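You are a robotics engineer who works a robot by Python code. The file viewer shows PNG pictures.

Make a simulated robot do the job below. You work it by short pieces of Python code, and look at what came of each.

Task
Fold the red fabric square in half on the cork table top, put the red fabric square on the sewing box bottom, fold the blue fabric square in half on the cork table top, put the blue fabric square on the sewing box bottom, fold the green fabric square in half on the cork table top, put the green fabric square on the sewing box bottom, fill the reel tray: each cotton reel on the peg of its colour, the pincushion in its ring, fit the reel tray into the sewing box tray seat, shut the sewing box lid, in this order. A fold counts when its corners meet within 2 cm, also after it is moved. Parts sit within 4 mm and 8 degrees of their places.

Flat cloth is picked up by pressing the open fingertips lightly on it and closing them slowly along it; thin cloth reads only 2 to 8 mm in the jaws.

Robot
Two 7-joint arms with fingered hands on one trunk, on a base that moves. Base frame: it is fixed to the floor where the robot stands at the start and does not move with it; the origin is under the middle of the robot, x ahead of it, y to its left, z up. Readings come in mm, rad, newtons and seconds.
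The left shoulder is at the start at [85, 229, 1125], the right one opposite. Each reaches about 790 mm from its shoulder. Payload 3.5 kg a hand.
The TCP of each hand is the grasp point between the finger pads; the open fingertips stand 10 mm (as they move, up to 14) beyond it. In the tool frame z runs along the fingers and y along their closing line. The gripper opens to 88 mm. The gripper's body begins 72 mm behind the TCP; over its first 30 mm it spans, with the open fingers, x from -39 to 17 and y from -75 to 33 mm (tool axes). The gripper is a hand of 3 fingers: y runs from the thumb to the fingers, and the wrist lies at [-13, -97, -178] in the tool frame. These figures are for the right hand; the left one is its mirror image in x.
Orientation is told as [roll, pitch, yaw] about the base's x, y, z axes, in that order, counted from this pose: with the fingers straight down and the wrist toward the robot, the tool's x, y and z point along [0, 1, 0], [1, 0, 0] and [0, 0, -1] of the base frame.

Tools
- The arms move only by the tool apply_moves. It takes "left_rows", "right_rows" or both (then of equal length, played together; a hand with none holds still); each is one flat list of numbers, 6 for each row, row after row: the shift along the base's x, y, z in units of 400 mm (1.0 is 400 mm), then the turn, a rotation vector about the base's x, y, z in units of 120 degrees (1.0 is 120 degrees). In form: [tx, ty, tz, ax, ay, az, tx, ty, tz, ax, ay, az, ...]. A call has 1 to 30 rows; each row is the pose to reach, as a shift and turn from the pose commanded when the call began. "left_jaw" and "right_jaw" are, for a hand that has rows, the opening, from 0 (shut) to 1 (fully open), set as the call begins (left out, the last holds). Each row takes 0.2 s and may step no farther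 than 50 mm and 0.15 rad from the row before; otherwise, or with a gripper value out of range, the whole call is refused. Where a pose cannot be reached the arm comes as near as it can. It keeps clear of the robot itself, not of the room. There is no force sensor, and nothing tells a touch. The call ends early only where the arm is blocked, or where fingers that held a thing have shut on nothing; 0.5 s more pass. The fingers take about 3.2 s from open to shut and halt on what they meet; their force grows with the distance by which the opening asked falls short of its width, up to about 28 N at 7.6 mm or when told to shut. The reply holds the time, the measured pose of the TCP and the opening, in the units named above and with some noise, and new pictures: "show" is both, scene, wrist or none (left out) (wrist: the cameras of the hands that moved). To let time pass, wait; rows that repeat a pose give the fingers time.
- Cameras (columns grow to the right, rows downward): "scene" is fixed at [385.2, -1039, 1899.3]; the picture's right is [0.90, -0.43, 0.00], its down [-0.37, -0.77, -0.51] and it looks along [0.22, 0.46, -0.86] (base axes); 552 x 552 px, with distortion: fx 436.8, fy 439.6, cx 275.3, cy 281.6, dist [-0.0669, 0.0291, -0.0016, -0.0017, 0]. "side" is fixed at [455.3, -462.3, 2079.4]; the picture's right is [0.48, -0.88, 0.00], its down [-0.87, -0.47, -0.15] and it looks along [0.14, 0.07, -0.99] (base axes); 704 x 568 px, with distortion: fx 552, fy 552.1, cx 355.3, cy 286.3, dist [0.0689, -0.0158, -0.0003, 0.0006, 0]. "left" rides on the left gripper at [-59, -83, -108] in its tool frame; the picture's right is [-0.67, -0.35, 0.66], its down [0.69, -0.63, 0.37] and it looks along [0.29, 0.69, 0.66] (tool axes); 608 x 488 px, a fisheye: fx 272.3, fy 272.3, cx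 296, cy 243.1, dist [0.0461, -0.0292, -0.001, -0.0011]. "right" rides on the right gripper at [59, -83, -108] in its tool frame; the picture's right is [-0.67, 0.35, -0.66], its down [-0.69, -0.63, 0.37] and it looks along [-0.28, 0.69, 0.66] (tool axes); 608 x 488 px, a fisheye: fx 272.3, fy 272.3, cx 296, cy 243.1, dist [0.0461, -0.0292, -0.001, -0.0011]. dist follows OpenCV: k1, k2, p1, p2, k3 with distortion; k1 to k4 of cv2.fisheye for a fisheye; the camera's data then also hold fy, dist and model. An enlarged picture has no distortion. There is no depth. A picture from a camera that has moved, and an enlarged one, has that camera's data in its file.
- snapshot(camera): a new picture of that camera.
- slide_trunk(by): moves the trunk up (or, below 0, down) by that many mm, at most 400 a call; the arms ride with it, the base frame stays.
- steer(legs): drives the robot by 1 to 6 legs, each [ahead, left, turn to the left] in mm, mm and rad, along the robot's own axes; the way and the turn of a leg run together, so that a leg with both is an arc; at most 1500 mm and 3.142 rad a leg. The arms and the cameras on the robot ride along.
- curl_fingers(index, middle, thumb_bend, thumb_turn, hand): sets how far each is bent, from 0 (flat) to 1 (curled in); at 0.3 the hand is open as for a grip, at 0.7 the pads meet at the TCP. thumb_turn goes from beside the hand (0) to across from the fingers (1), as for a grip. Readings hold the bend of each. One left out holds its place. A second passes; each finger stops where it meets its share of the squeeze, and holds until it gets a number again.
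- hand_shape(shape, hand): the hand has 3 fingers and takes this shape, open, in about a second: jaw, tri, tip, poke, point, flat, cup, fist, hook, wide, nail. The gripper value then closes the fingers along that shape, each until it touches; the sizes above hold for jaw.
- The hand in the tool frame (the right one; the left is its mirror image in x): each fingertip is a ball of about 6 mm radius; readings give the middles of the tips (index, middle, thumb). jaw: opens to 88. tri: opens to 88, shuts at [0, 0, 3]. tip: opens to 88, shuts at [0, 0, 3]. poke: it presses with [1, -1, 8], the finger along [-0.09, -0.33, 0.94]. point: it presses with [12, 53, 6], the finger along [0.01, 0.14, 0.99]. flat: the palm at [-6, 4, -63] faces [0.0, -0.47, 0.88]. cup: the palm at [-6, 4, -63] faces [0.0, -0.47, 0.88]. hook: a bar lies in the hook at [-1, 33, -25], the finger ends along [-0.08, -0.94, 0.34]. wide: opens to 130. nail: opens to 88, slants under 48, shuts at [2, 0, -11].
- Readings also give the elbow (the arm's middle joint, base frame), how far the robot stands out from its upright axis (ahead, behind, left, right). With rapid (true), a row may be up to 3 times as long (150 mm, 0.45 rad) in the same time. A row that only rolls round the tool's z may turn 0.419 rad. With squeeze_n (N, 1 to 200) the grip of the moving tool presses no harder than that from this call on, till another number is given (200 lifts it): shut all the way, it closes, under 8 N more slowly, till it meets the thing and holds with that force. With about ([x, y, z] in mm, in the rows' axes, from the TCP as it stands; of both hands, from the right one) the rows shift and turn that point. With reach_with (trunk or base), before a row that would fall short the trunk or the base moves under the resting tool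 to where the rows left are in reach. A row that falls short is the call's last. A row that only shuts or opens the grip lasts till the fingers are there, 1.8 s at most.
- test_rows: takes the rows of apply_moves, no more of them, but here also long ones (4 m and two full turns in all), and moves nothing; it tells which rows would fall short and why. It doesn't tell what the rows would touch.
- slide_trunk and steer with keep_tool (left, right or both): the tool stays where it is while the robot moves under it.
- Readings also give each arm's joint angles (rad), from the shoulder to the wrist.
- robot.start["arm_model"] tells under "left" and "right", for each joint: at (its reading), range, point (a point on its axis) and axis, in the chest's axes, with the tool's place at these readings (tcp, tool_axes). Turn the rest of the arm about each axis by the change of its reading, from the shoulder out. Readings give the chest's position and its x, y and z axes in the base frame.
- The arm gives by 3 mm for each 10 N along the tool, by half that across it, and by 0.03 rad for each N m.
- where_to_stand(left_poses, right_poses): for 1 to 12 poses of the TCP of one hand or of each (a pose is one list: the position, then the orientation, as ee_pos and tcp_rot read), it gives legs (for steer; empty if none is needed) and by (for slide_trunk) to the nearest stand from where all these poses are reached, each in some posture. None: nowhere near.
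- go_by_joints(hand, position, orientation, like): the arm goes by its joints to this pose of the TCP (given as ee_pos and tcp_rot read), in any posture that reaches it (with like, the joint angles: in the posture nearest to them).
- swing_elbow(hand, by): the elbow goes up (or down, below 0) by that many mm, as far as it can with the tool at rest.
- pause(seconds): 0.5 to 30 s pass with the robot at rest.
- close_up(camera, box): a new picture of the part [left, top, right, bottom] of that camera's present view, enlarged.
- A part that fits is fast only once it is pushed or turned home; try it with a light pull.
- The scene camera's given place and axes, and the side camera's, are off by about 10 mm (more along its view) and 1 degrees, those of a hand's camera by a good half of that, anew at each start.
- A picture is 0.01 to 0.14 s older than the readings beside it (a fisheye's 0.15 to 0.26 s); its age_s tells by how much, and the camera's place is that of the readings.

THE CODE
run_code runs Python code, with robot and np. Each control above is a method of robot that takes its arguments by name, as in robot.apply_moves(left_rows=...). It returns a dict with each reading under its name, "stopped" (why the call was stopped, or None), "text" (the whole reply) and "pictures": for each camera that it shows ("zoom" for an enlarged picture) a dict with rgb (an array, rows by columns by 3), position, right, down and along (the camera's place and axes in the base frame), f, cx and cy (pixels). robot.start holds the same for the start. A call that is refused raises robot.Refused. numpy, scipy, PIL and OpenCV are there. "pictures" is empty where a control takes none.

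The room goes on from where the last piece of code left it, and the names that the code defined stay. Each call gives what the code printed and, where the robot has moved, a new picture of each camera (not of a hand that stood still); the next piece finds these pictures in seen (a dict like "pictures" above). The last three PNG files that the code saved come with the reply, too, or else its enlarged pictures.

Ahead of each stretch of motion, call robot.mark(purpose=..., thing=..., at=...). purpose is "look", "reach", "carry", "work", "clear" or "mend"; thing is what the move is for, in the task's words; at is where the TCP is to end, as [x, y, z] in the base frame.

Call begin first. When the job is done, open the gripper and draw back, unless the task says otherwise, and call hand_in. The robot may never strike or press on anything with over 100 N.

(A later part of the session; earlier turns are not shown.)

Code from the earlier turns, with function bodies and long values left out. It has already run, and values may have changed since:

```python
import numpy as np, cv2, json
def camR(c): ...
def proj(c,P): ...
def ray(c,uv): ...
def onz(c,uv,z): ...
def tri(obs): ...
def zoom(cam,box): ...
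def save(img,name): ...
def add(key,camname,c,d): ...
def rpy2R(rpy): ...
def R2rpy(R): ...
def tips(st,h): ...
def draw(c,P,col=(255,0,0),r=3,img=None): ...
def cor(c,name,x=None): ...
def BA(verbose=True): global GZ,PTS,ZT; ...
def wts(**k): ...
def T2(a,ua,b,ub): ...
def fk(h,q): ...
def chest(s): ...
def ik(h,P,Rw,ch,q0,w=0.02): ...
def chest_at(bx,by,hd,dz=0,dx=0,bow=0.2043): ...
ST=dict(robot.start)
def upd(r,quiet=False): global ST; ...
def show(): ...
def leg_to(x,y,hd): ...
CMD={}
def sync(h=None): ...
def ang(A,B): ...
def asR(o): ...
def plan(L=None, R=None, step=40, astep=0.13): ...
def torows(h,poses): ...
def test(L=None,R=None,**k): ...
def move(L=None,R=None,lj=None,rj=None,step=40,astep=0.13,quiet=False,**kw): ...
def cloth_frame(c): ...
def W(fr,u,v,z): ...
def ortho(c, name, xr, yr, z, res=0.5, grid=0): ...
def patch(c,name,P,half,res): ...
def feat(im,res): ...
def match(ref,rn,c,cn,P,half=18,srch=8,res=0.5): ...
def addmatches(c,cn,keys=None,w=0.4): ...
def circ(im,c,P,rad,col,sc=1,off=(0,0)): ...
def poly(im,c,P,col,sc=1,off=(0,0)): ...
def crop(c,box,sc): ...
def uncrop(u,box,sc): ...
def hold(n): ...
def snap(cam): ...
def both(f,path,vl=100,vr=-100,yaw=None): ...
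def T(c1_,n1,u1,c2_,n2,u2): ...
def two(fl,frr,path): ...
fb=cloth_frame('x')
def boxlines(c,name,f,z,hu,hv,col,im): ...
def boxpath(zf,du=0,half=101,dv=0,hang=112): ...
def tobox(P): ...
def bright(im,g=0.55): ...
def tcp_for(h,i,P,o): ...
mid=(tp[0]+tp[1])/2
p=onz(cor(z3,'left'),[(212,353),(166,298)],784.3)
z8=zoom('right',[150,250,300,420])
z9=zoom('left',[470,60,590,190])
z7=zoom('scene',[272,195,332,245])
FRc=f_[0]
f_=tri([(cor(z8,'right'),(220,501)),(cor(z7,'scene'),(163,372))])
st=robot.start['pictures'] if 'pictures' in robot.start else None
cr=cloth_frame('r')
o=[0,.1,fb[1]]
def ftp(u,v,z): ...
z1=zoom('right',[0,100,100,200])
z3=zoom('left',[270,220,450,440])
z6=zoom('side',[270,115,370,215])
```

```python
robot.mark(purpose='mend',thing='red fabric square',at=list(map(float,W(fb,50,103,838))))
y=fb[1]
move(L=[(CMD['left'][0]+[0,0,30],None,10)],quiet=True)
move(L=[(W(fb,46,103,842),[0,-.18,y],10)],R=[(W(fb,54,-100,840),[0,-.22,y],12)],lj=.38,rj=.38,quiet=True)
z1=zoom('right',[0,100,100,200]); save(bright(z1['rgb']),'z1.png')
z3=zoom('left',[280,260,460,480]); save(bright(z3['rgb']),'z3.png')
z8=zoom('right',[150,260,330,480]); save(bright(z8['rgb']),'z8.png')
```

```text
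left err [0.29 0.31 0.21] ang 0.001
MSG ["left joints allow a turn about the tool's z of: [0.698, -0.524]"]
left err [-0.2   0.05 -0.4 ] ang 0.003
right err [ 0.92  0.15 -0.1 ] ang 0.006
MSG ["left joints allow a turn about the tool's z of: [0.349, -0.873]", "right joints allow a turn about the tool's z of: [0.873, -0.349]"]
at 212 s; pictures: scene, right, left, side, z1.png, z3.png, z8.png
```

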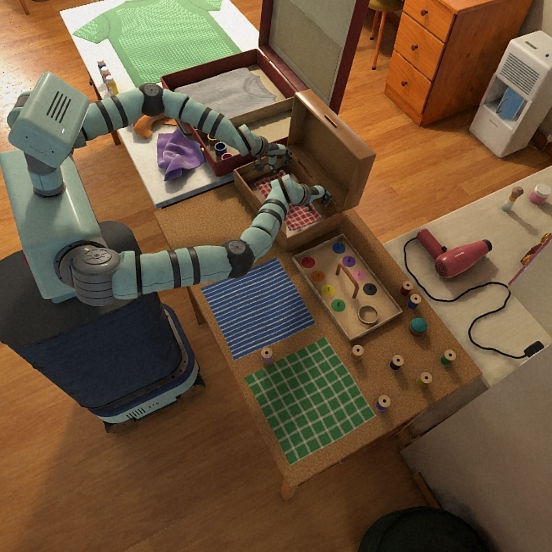

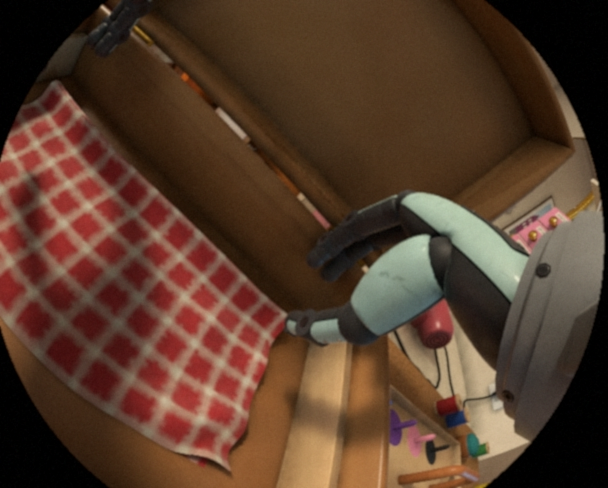

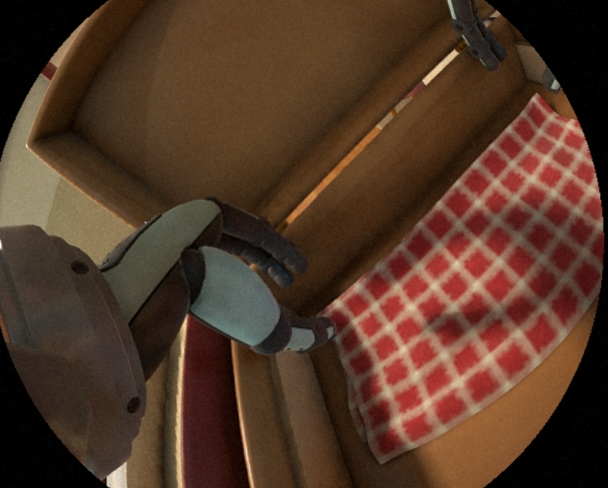

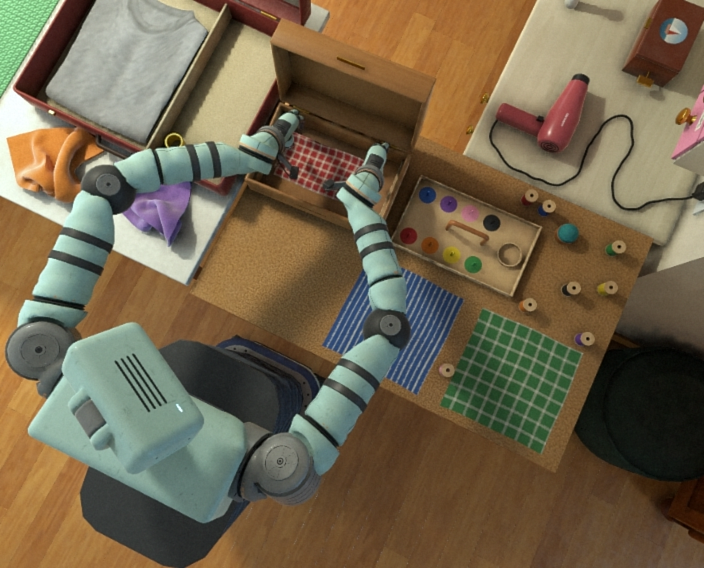

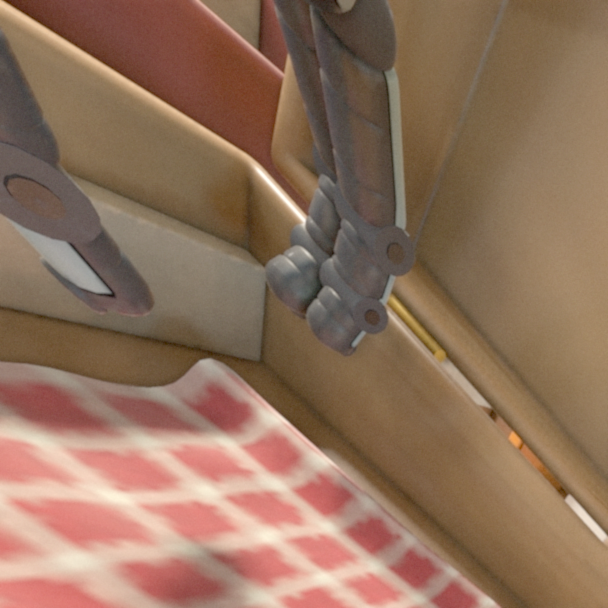

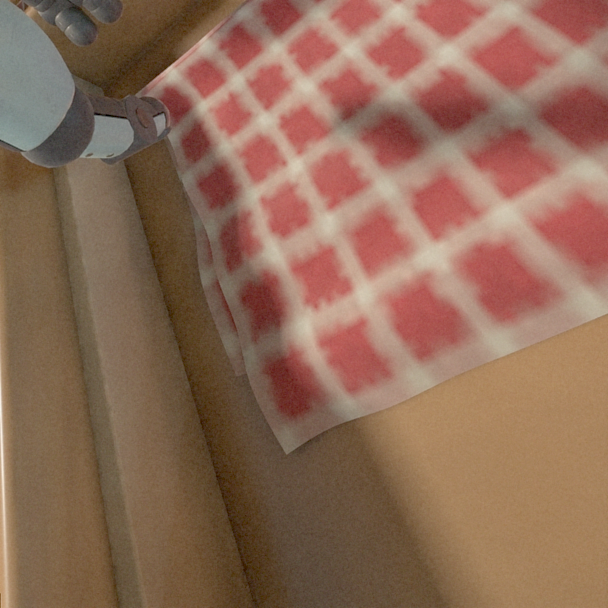

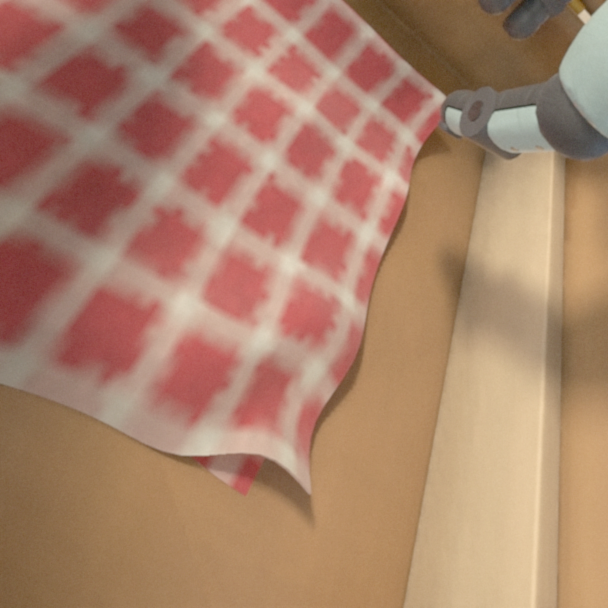

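```python
p=onz(cor(z3,'left'),[(286,455),(237,375)],784.3); print(tobox(p[0]),tobox(p[1]),np.linalg.norm(p[0]-p[1]))
z6=zoom('side',[270,115,370,215]); save(bright(z6['rgb']),'z6.png')
za=zoom('left',[300,270,400,370]); save(bright(za['rgb']),'za.png')
for zz in (800,805,810,815): print(zz,tobox(onz(cor(z1,'right'),[(210,358)],zz)))
```

```text
[-47.57 128.58 784.3 ] [-29.3  134.25 784.3 ] 19.13358236600279
800 [ 62.6  129.53 800.  ]
805 [ 57.57 123.02 805.  ]
810 [ 52.54 116.51 810.  ]
815 [ 47.51 110.   815.  ]
at 212 s; pictures: z6.png, za.png
```

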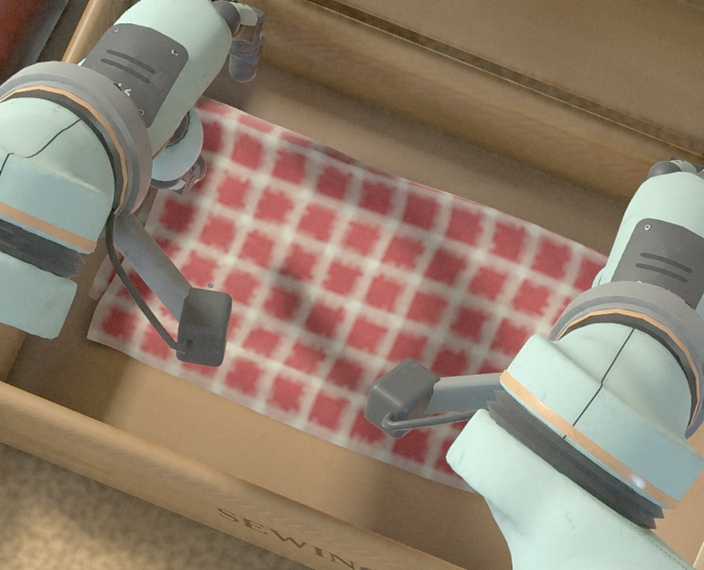

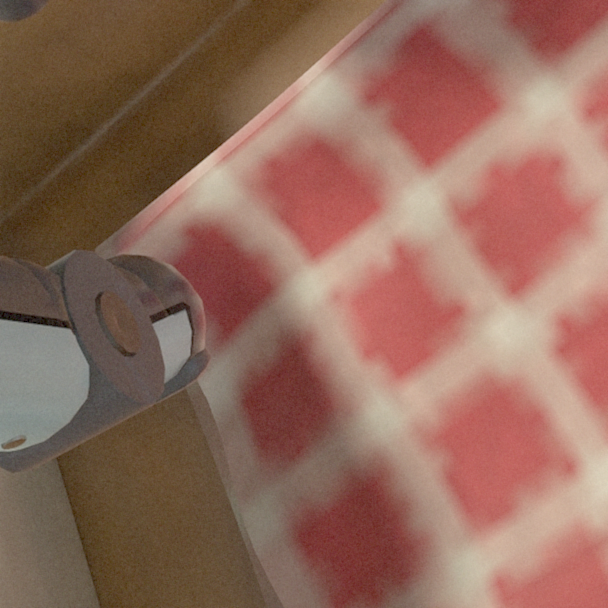

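```python
c=cor(z6,'side')
print([tobox(p).round(1) for p in onz(c,[(88,339),(88,296)],784.5)])
print([tobox(p).round(1) for p in onz(c,[(163,343),(183,300),(203,262),(217,232),(232,190),(247,152),(255,128)],793)])
print([tobox(p).round(1) for p in onz(c,[(247,152),(291,165),(333,183),(376,197),(419,210),(463,227),(508,243),(552,258)],798)])
o_=ortho(robot.start['pictures']['side'],'side',(430,730),(-340,-30),780,0.5,0); save(bright(o_),'o1.png')
print({k:PTS[k] for k in PTS if k[0]=='r' and len(k)==3})
```

```text
[array([-46.8, 126.7, 784.5]), array([-29.2, 134.6, 784.5])]
[array([-38.5,  94.1, 793. ]), array([-17.8,  94. , 793. ]), array([  1.1,  93. , 793. ]), array([ 15.7,  92.9, 793. ]), array([ 35.4,  94.5, 793. ]), array([ 53.6,  95.5, 793. ]), array([ 64.9,  96.7, 793. ])]
[array([ 51.8,  94.2, 798. ]), array([ 53.7,  74.5, 798. ]), array([ 53.2,  54.7, 798. ]), array([ 54.5,  35.3, 798. ]), array([ 56.2,  16.1, 798. ]), array([ 56.4,  -4.1, 798. ]), array([ 57.2, -24.6, 798. ]), array([ 58.3, -44.4, 798. ])]
{'rFL': array([692.72, -54.41, 780.09]), 'rFR': array([ 710.48, -301.39,  780.09]), 'rNL': array([443.91, -71.48, 780.12]), 'rNR': array([ 463.41, -318.18,  780.29]), 'red': array([1006.29, -629.24,  821.43])}
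at 212 s; pictures: o1.png
```

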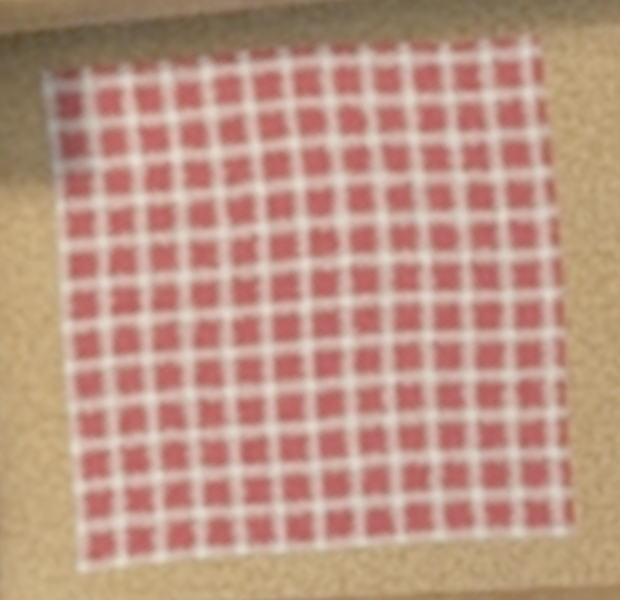

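```python
robot.mark(purpose='reach',thing='red fabric square',at=list(map(float,W(fb,57,102,801))))
move(L=[(W(fb,56,102,820),[0,-.28,y],12),(W(fb,56,102,802),[0,-.28,y],6)],R=[(W(fb,57,-99,818),[0,-.28,y],12),(W(fb,57,-99,800),[0,-.28,y],6)],quiet=True)
print([tobox(p).round(1) for p in tips(ST,'left')],[tobox(p).round(1) for p in tips(ST,'right')])
z1=zoom('right',[0,60,100,160]); save(bright(z1['rgb']),'z1.png')
z9=zoom('left',[500,20,600,140]); save(bright(z9['rgb']),'z9.png')
```

```text
left err [-0.85  0.45  1.1 ] ang 0.002
right err [0.33 0.16 2.9 ] ang 0.006
MSG ["left joints allow a turn about the tool's z of: [0.524, -0.873]", "right joints allow a turn about the tool's z of: [0.873, -0.349]"]
[array([ 78.3,  97.5, 806.6]), array([ 78.3, 110.8, 805.8]), array([ 34. , 102.7, 794.2])] [array([ 79.5, -93.3, 806.3]), array([  79.3, -107.8,  806.4]), array([ 35.4, -99.1, 793.8])]
at 214 s; pictures: scene, right, left, side, z1.png, z9.png
```

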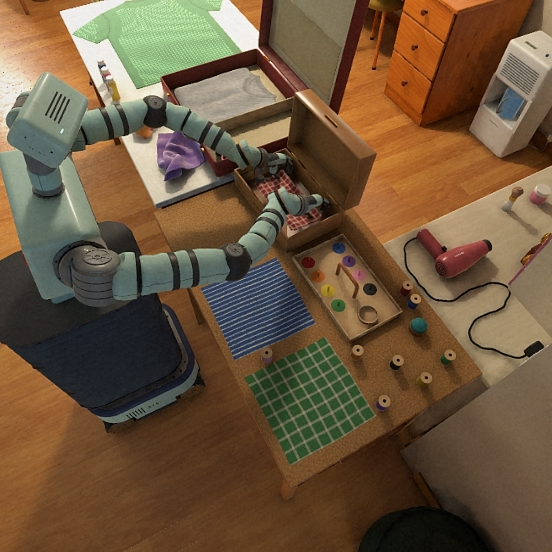

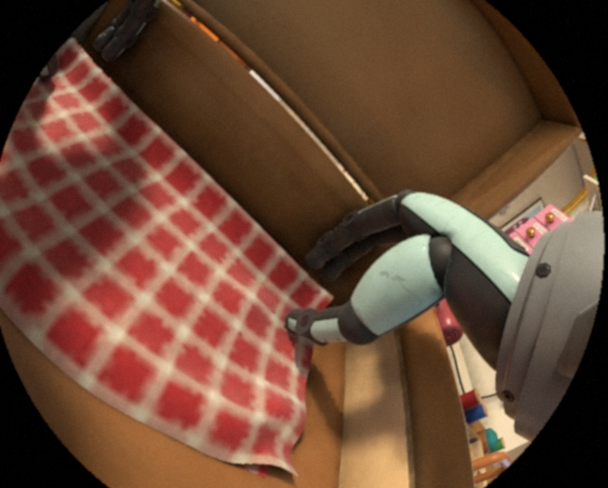

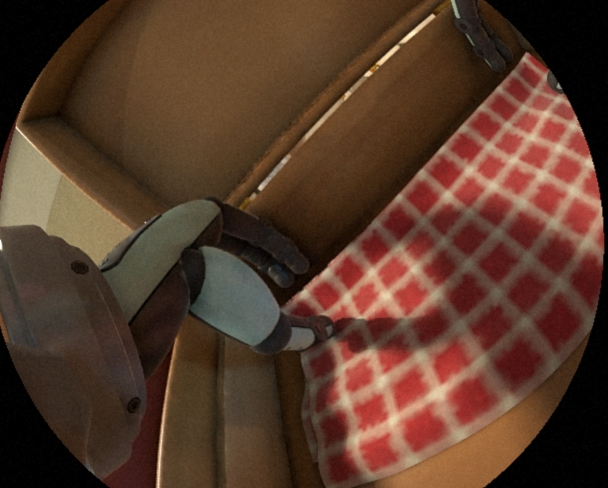

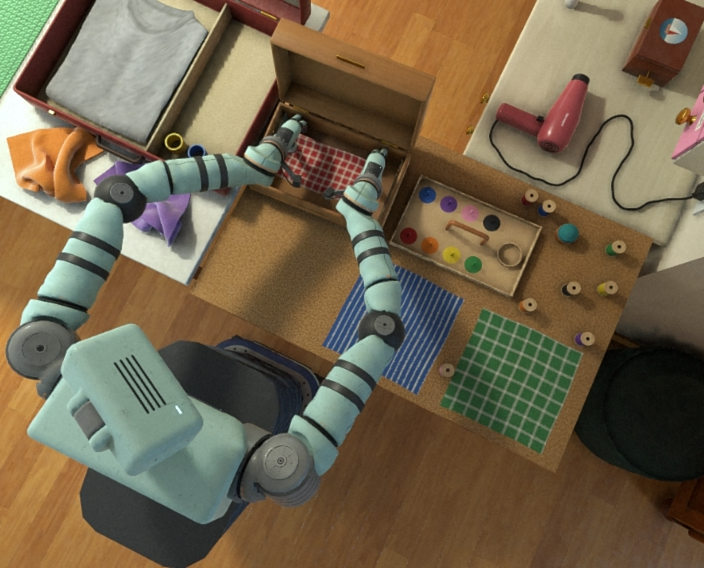

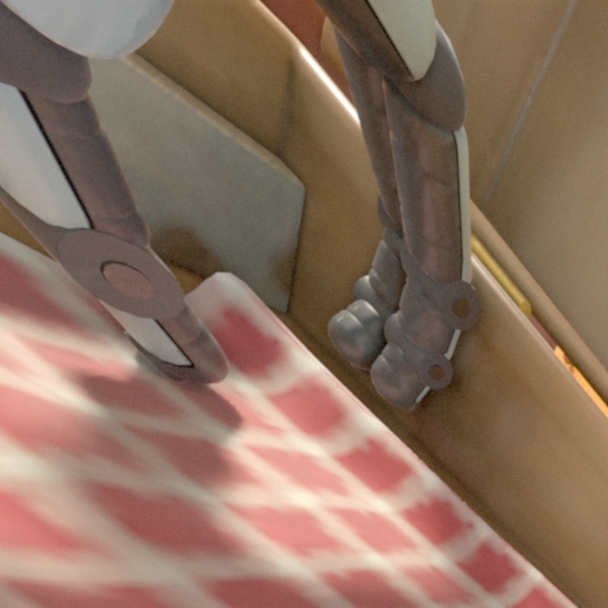

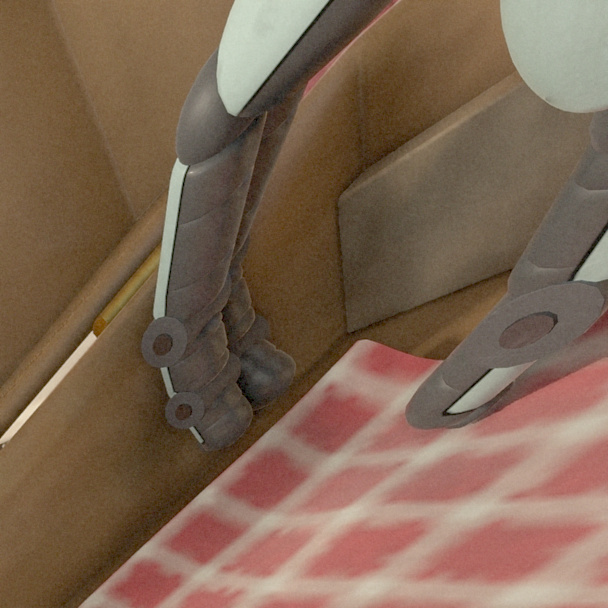

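```python
move(L=[(W(fb,56,102,803),[0,-.28,y],5),(W(fb,56,102,802),[0,-.22,y],5),(W(fb,57,102,801.5),[0,-.16,y],5),(W(fb,58,102,801),[0,-.1,y],5)]+hold(5),
     R=[(W(fb,57,-99,803),[0,-.28,y],5),(W(fb,56,-99,801.5),[0,-.22,y],5),(W(fb,55,-99,800),[0,-.16,y],5),(W(fb,54,-99,799),[0,-.1,y],5)]+hold(5),lj=0,rj=0,squeeze_n=7,quiet=True)
print(ST['left_opening'],ST['right_opening'],ST['left_fingertips'],ST['right_fingertips'])
z1=zoom('right',[0,60,100,160]); save(bright(z1['rgb']),'z1.png')
z9=zoom('left',[500,20,600,140]); save(bright(z9['rgb']),'z9.png')
```

```text
left err [ 0.06  0.35 -0.5 ] ang 0.002
right err [1.92 0.06 0.8 ] ang 0.008
MSG ["left joints allow a turn about the tool's z of: [0.349, -0.524]", "right joints allow a turn about the tool's z of: [0.524, -0.349]"]
0.0 0.0 [[-5.3, 2.9, 4.5], [8.7, -1.1, 4.1], [-0.2, -3.7, 2.7]] [[4.6, 0.5, 3.8], [-8.1, 2.2, 4.1], [0.1, -8.3, 3.8]]
at 216 s; pictures: scene, right, left, side, z1.png, z9.png
```

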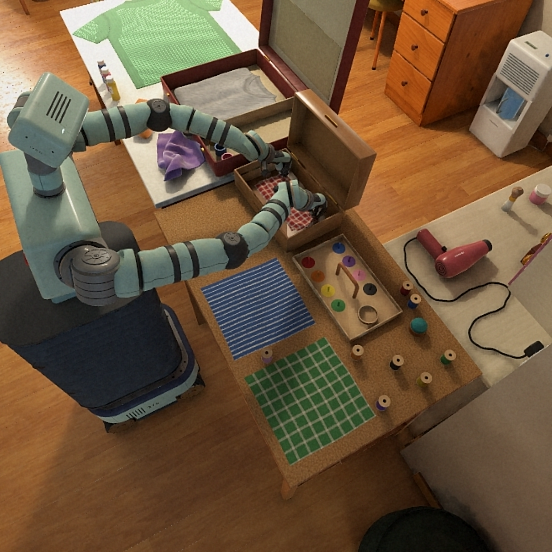

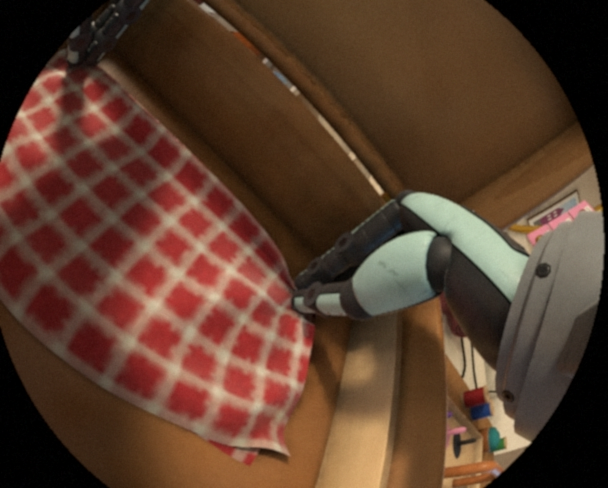

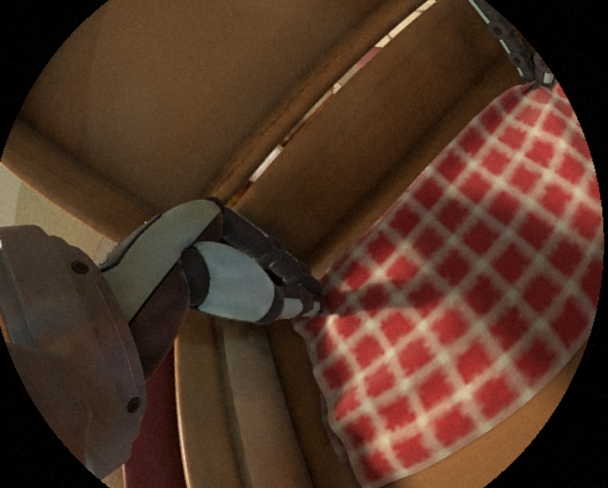

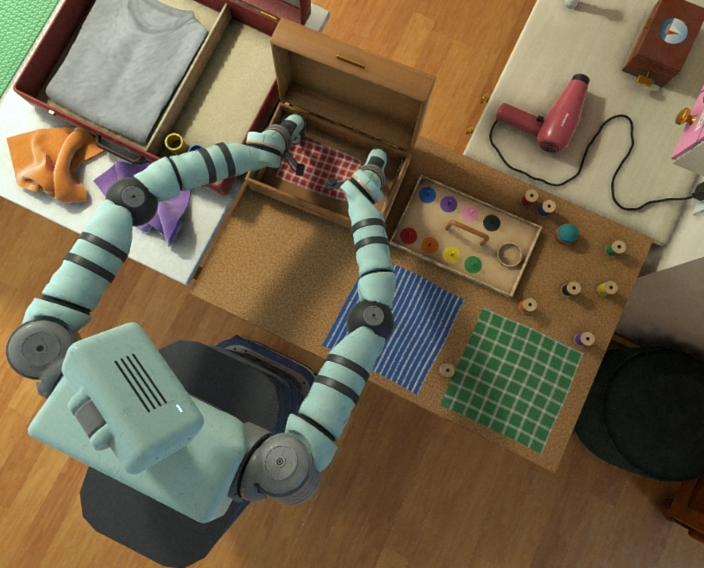

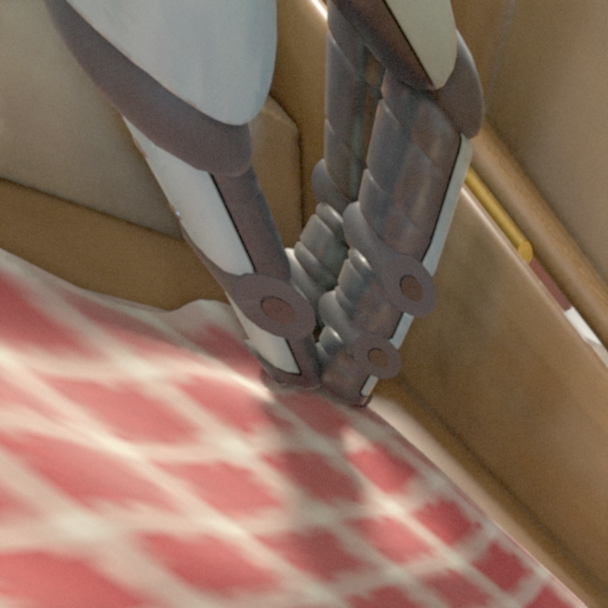

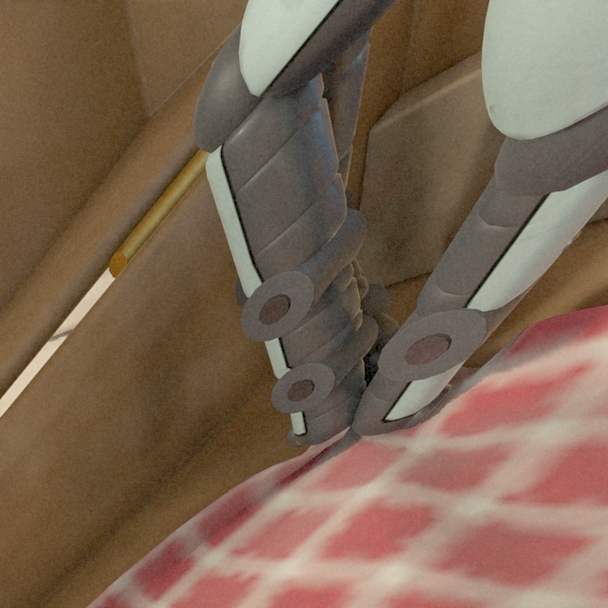

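```python
move(L=[(W(fb,48,102,835),[0,-.12,y],9)],R=[(W(fb,46,-99,835),[0,-.12,y],9)],quiet=True)
z3=zoom('left',[280,260,460,480]); save(bright(z3['rgb']),'z3.png')
z8=zoom('right',[150,260,330,480]); save(bright(z8['rgb']),'z8.png')
z6=zoom('side',[270,115,380,225]); save(bright(z6['rgb']),'z6.png')
```

```text
left err [ 0.21  0.04 -0.3 ] ang 0.001
right err [ 0.98 -0.55 -0.6 ] ang 0.008
MSG ["left joints allow a turn about the tool's z of: [0.349, -0.698]", "right joints allow a turn about the tool's z of: [0.698, -0.873]"]
at 219 s; pictures: scene, right, left, side, z3.png, z8.png, z6.png
```

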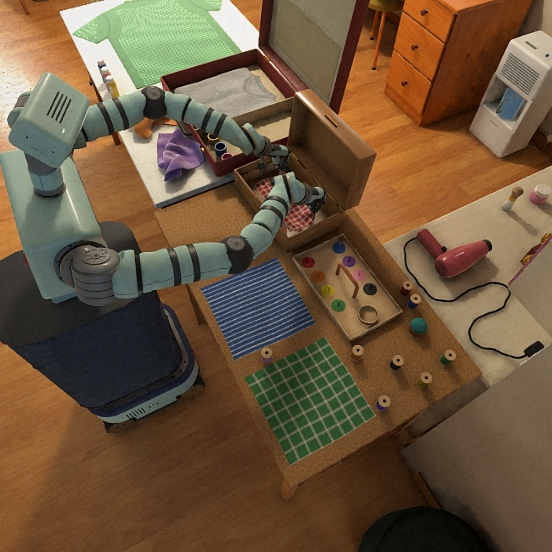

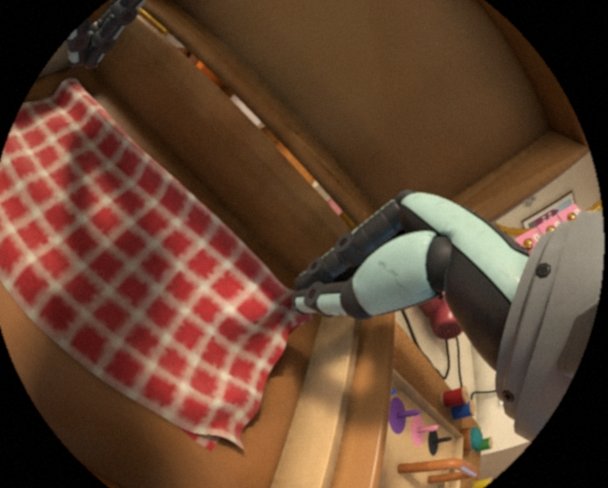

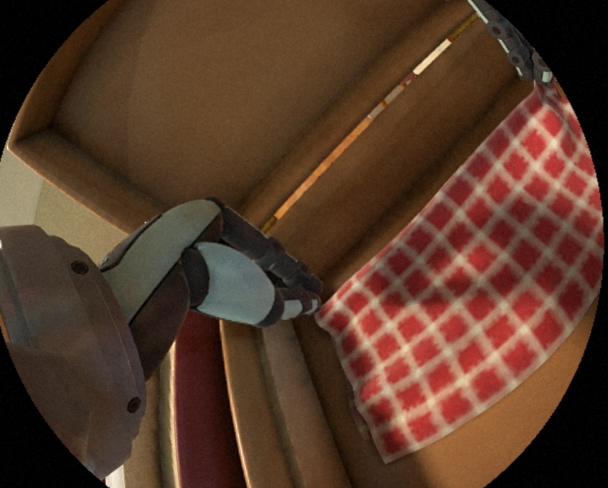

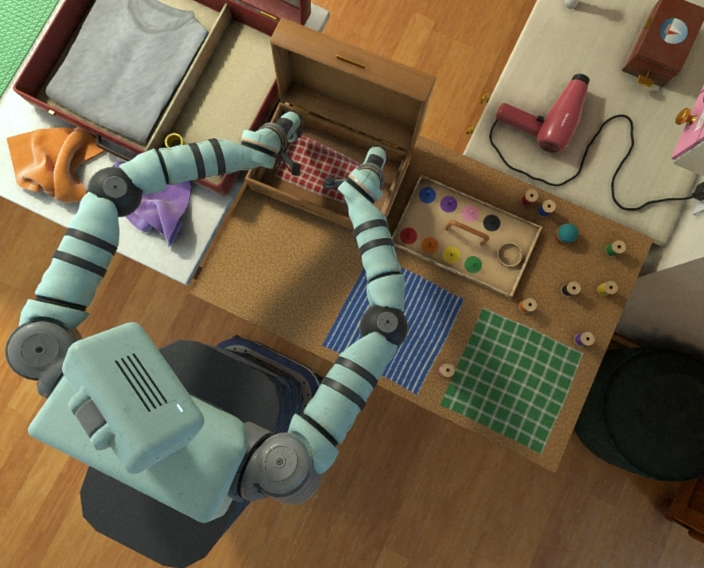

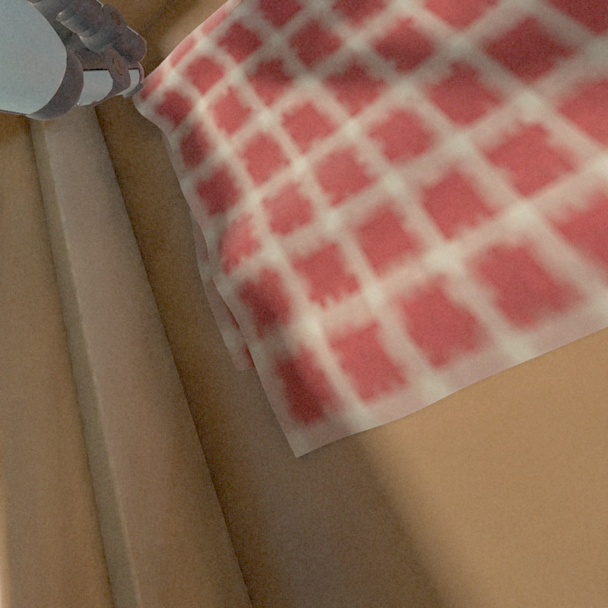

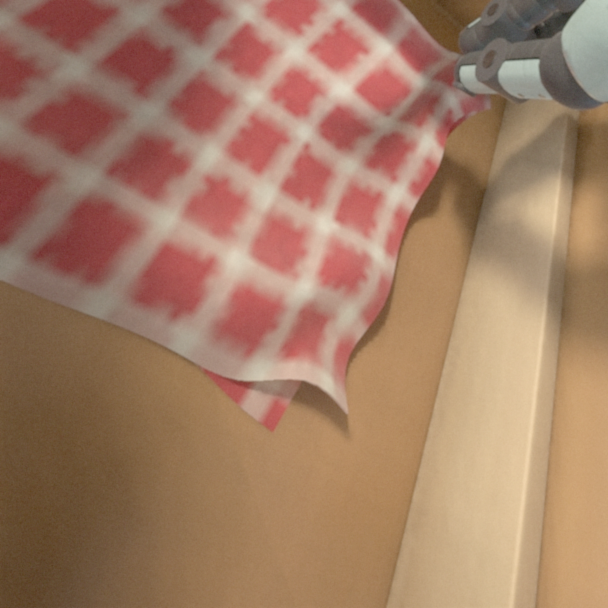

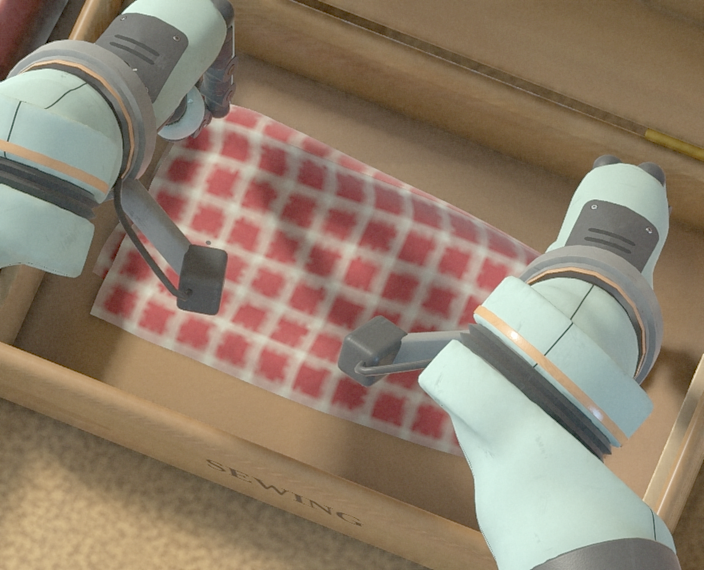

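```python
z1=zoom('right',[0,60,100,160]); save(bright(z1['rgb']),'z1.png')
za=zoom('left',[290,260,390,360]); save(bright(za['rgb']),'za.png')
z7=zoom('scene',[245,160,335,250]); save(bright(z7['rgb']),'z7.png')
```

```text
at 221 s; pictures: z1.png, za.png, z7.png
```

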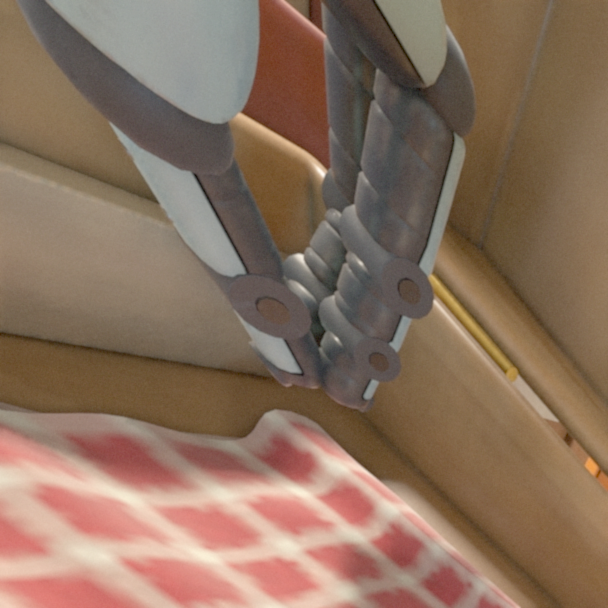

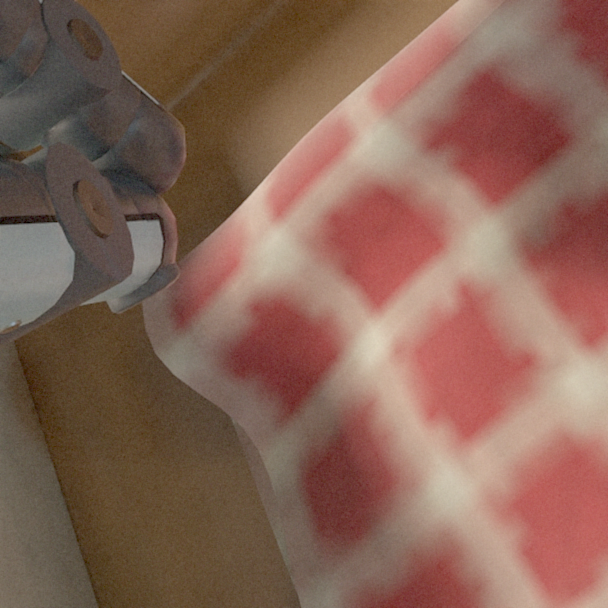

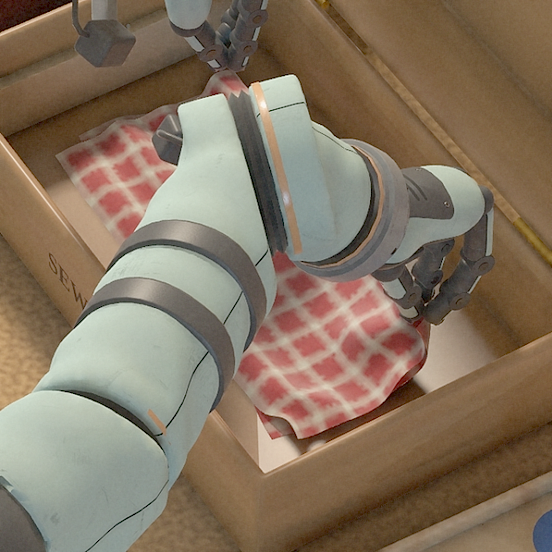

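```python
for a_,b_ in [((268,412),(153,352)),((243,437),(232,418)),((312,427),(272,258))]:
    f_=tri([(cor(z1,'right'),a_),(cor(za,'left'),b_)]); print(f_[1],tobox(f_[0]))
for zz in (796,800,804,808): print(zz,[tobox(p).round(1) for p in onz(cor(za,'left'),[(272,258),(385,145),(255,195)],zz)])
```

```text
[1.06 1.06] [ 55.76 124.4  794.84]
[0.87 0.87] [ 46.52 121.88 786.97]
[1.19 1.19] [ 41.    94.01 817.21]
796 [array([ 55.3, 103.2, 796. ]), array([ 57.2,  83.4, 796. ]), array([ 64.3, 101.4, 796. ])]
800 [array([ 52.4, 101.5, 800. ]), array([ 54.1,  82.2, 800. ]), array([ 61.1,  99.7, 800. ])]
804 [array([ 49.4,  99.8, 804. ]), array([ 51.1,  81. , 804. ]), array([ 57.9,  98. , 804. ])]
808 [array([ 46.4,  98. , 808. ]), array([ 48.1,  79.8, 808. ]), array([ 54.7,  96.3, 808. ])]
at 221 s; pictures: none, as the robot has not moved
```

```python
robot.mark(purpose='mend',thing='red fabric square',at=list(map(float,W(fb,49,103,797.5))))
move(L=[(W(fb,49,103,830),[0,-.08,y],2),(W(fb,49,103,808),[0,-.08,y],8),(W(fb,49,103,797.5),[0,-.08,y],4)],lj=.38,quiet=True)
print([tobox(p).round(1) for p in tips(ST,'left')])
z0=zoom('right',[0,70,100,170]); save(bright(z0['rgb']),'z0.png')
za=zoom('left',[270,240,380,350]); save(bright(za['rgb']),'za.png')
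```

```text
left err [ 0.02 -0.25  1.1 ] ang 0.003
MSG ["left joints allow a turn about the tool's z of: [0.349, -0.524]"]
[array([ 71.7,  97.9, 797.8]), array([ 70.3, 112.2, 798.1]), array([ 28. , 103.6, 794.4])]
at 223 s; pictures: scene, left, side, z0.png, za.png
```

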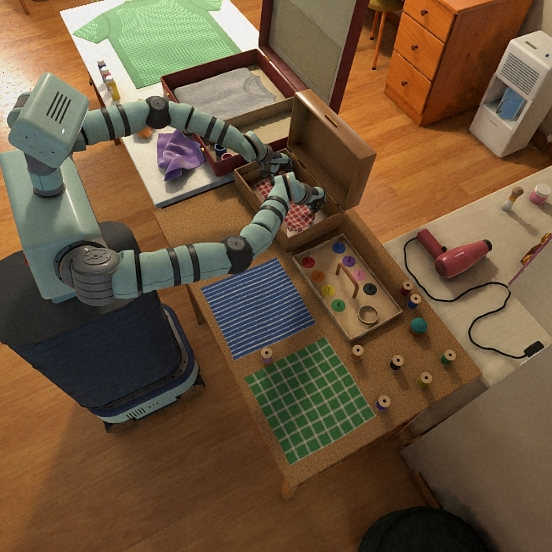

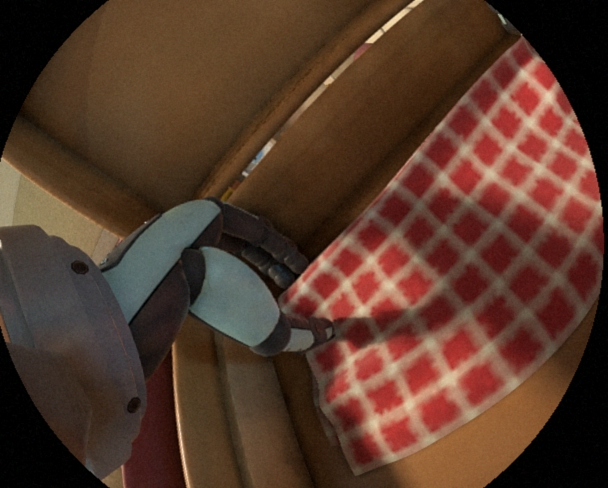

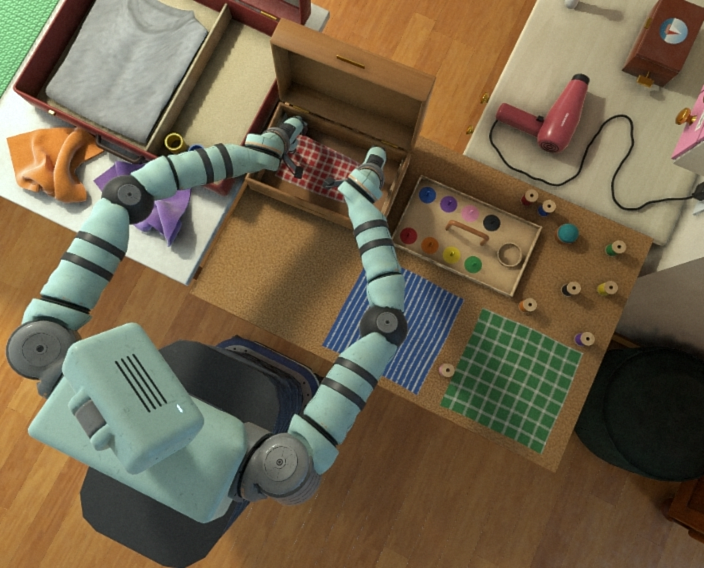

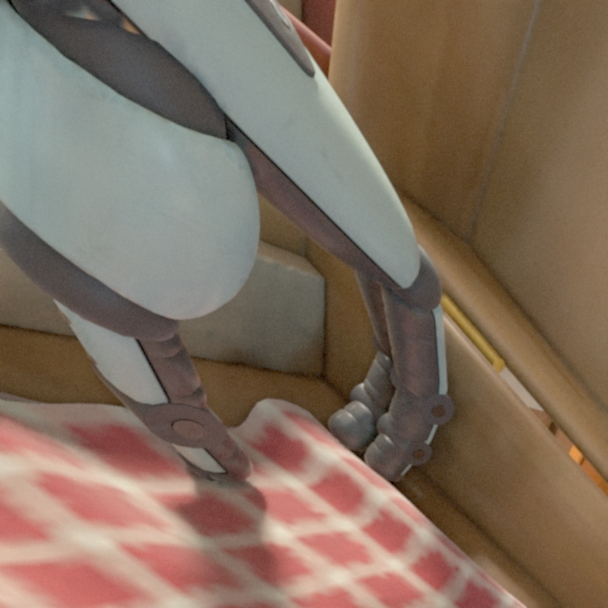

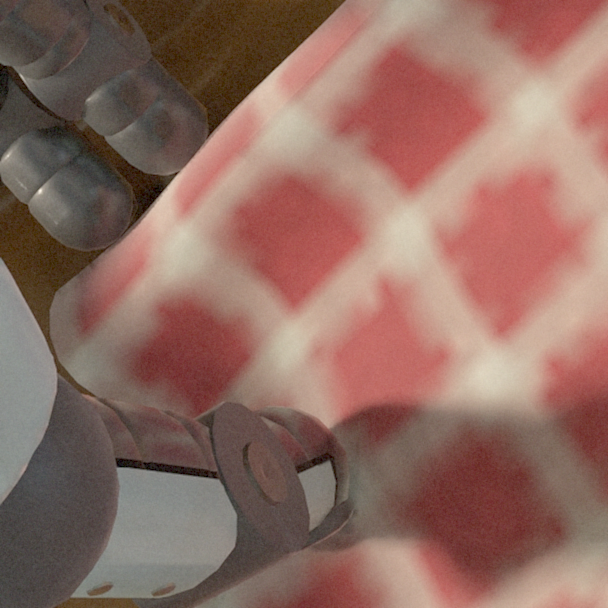

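```python
move(L=[(W(fb,48,103,797.2),[0,-.05,y],5),(W(fb,47,103,797),[0,-.02,y],5)]+hold(7),lj=0,squeeze_n=7,quiet=True)
print(ST['left_opening'],ST['left_fingertips'])
z0=zoom('right',[0,70,100,170]); save(bright(z0['rgb']),'z0.png')
move(L=[(W(fb,46,103,835),[0,-.1,y],9)],quiet=True)
print(ST['left_opening'],ST['left_fingertips'])
z3=zoom('left',[280,260,460,480]); save(bright(z3['rgb']),'z3.png')
z8=zoom('right',[150,260,330,480]); save(bright(z8['rgb']),'z8.png')
```

```text
left err [ 0.71 -0.35  0.9 ] ang 0.002
MSG ["left joints allow a turn about the tool's z of: [0.698, -0.524]"]
0.0 [[-4.1, 4.2, 3.8], [9.8, 1.1, 3.4], [0.8, -7.3, 3.5]]
left err [0.   0.05 0.2 ] ang 0.003
MSG ["left joints allow a turn about the tool's z of: [0.524, -0.698]"]
0.0 [[-5.3, 3.0, 4.3], [10.2, 0.2, 3.0], [0.8, -7.3, 3.5]]
at 227 s; pictures: scene, left, side, z0.png, z3.png, z8.png
```

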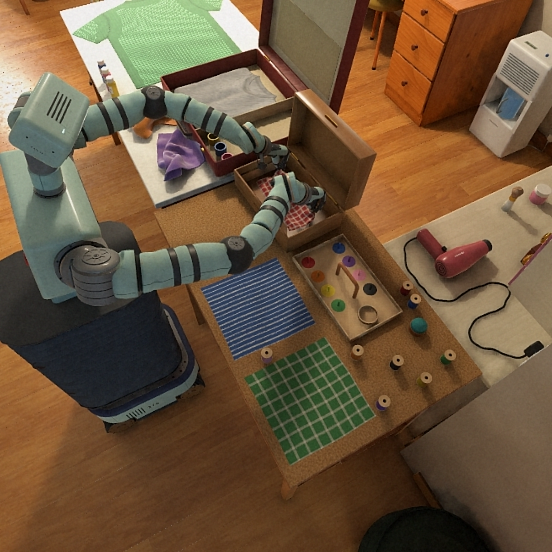

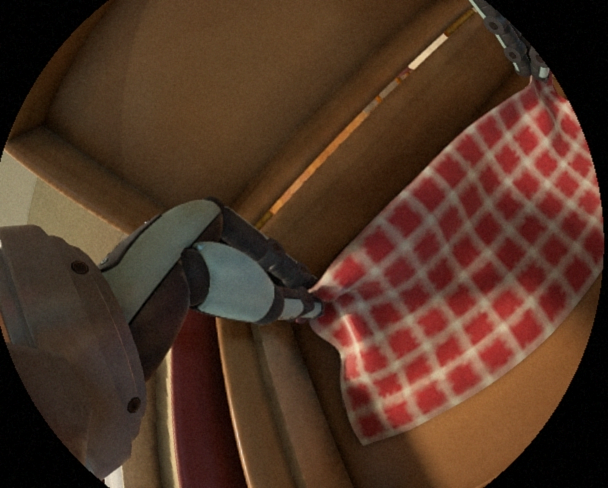

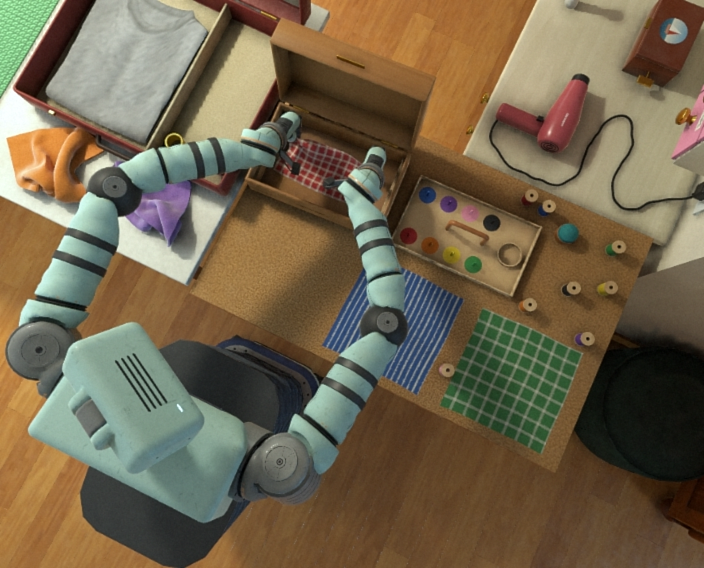

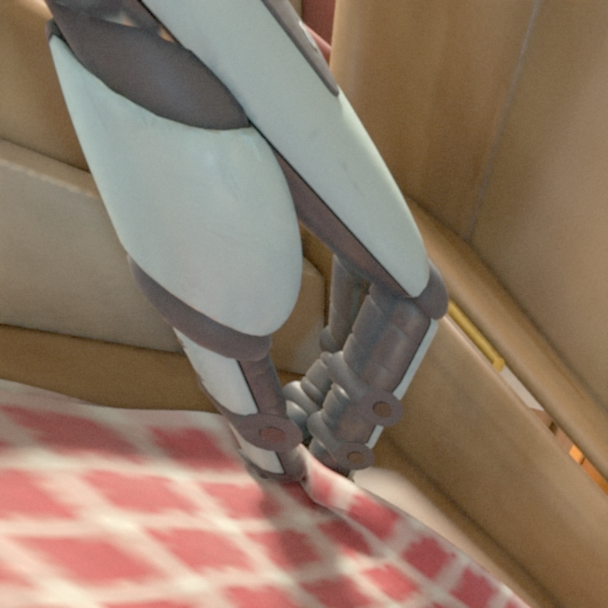

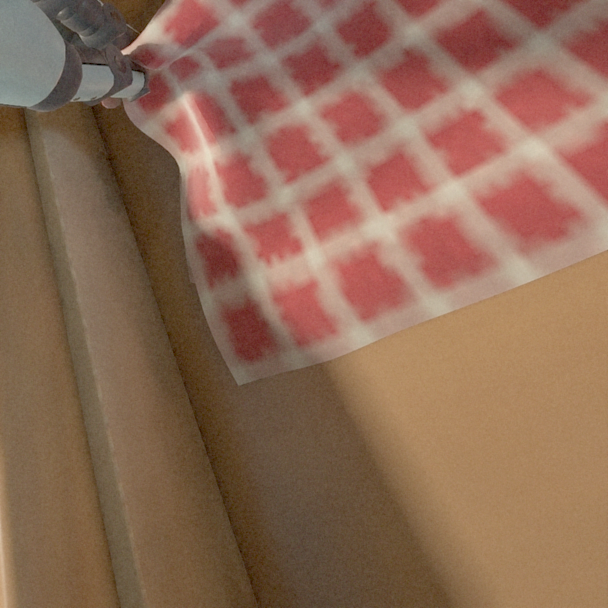

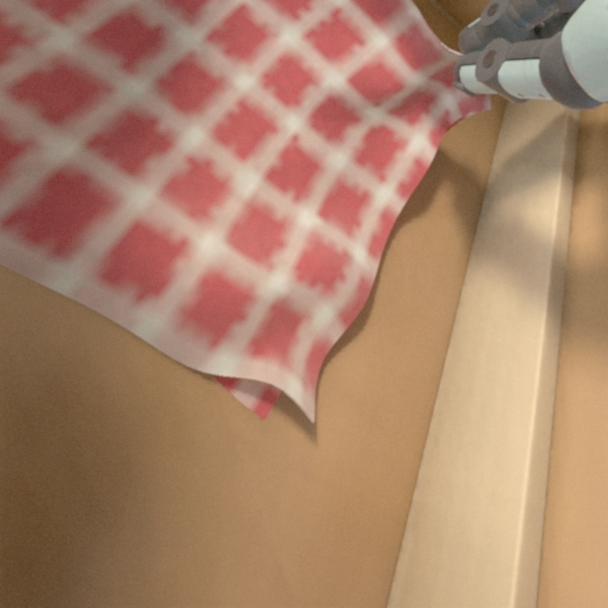

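```python
robot.mark(purpose='mend',thing='red fabric square',at=list(map(float,W(fb,-55,104,925))))
move(**both(fb,[(10,885,-.05,16),(-30,925,0,16),(-58,925,0,14)],104,-101),quiet=True)
z3=zoom('left',[330,290,530,487]); save(bright(z3['rgb']),'z3.png')
z8=zoom('right',[80,290,280,487]); save(bright(z8['rgb']),'z8.png')
z7=zoom('scene',[235,150,345,260]); save(bright(z7['rgb']),'z7.png')
```

```text
left err [-1.01  0.56 -0.6 ] ang 0.001
right err [ 0.47 -0.65 -0.3 ] ang 0.004
MSG ["left joints allow a turn about the tool's z of: [2.094, -1.571]", "right joints allow a turn about the tool's z of: [1.745, -1.745]"]
at 230 s; pictures: scene, right, left, side, z3.png, z8.png, z7.png
```

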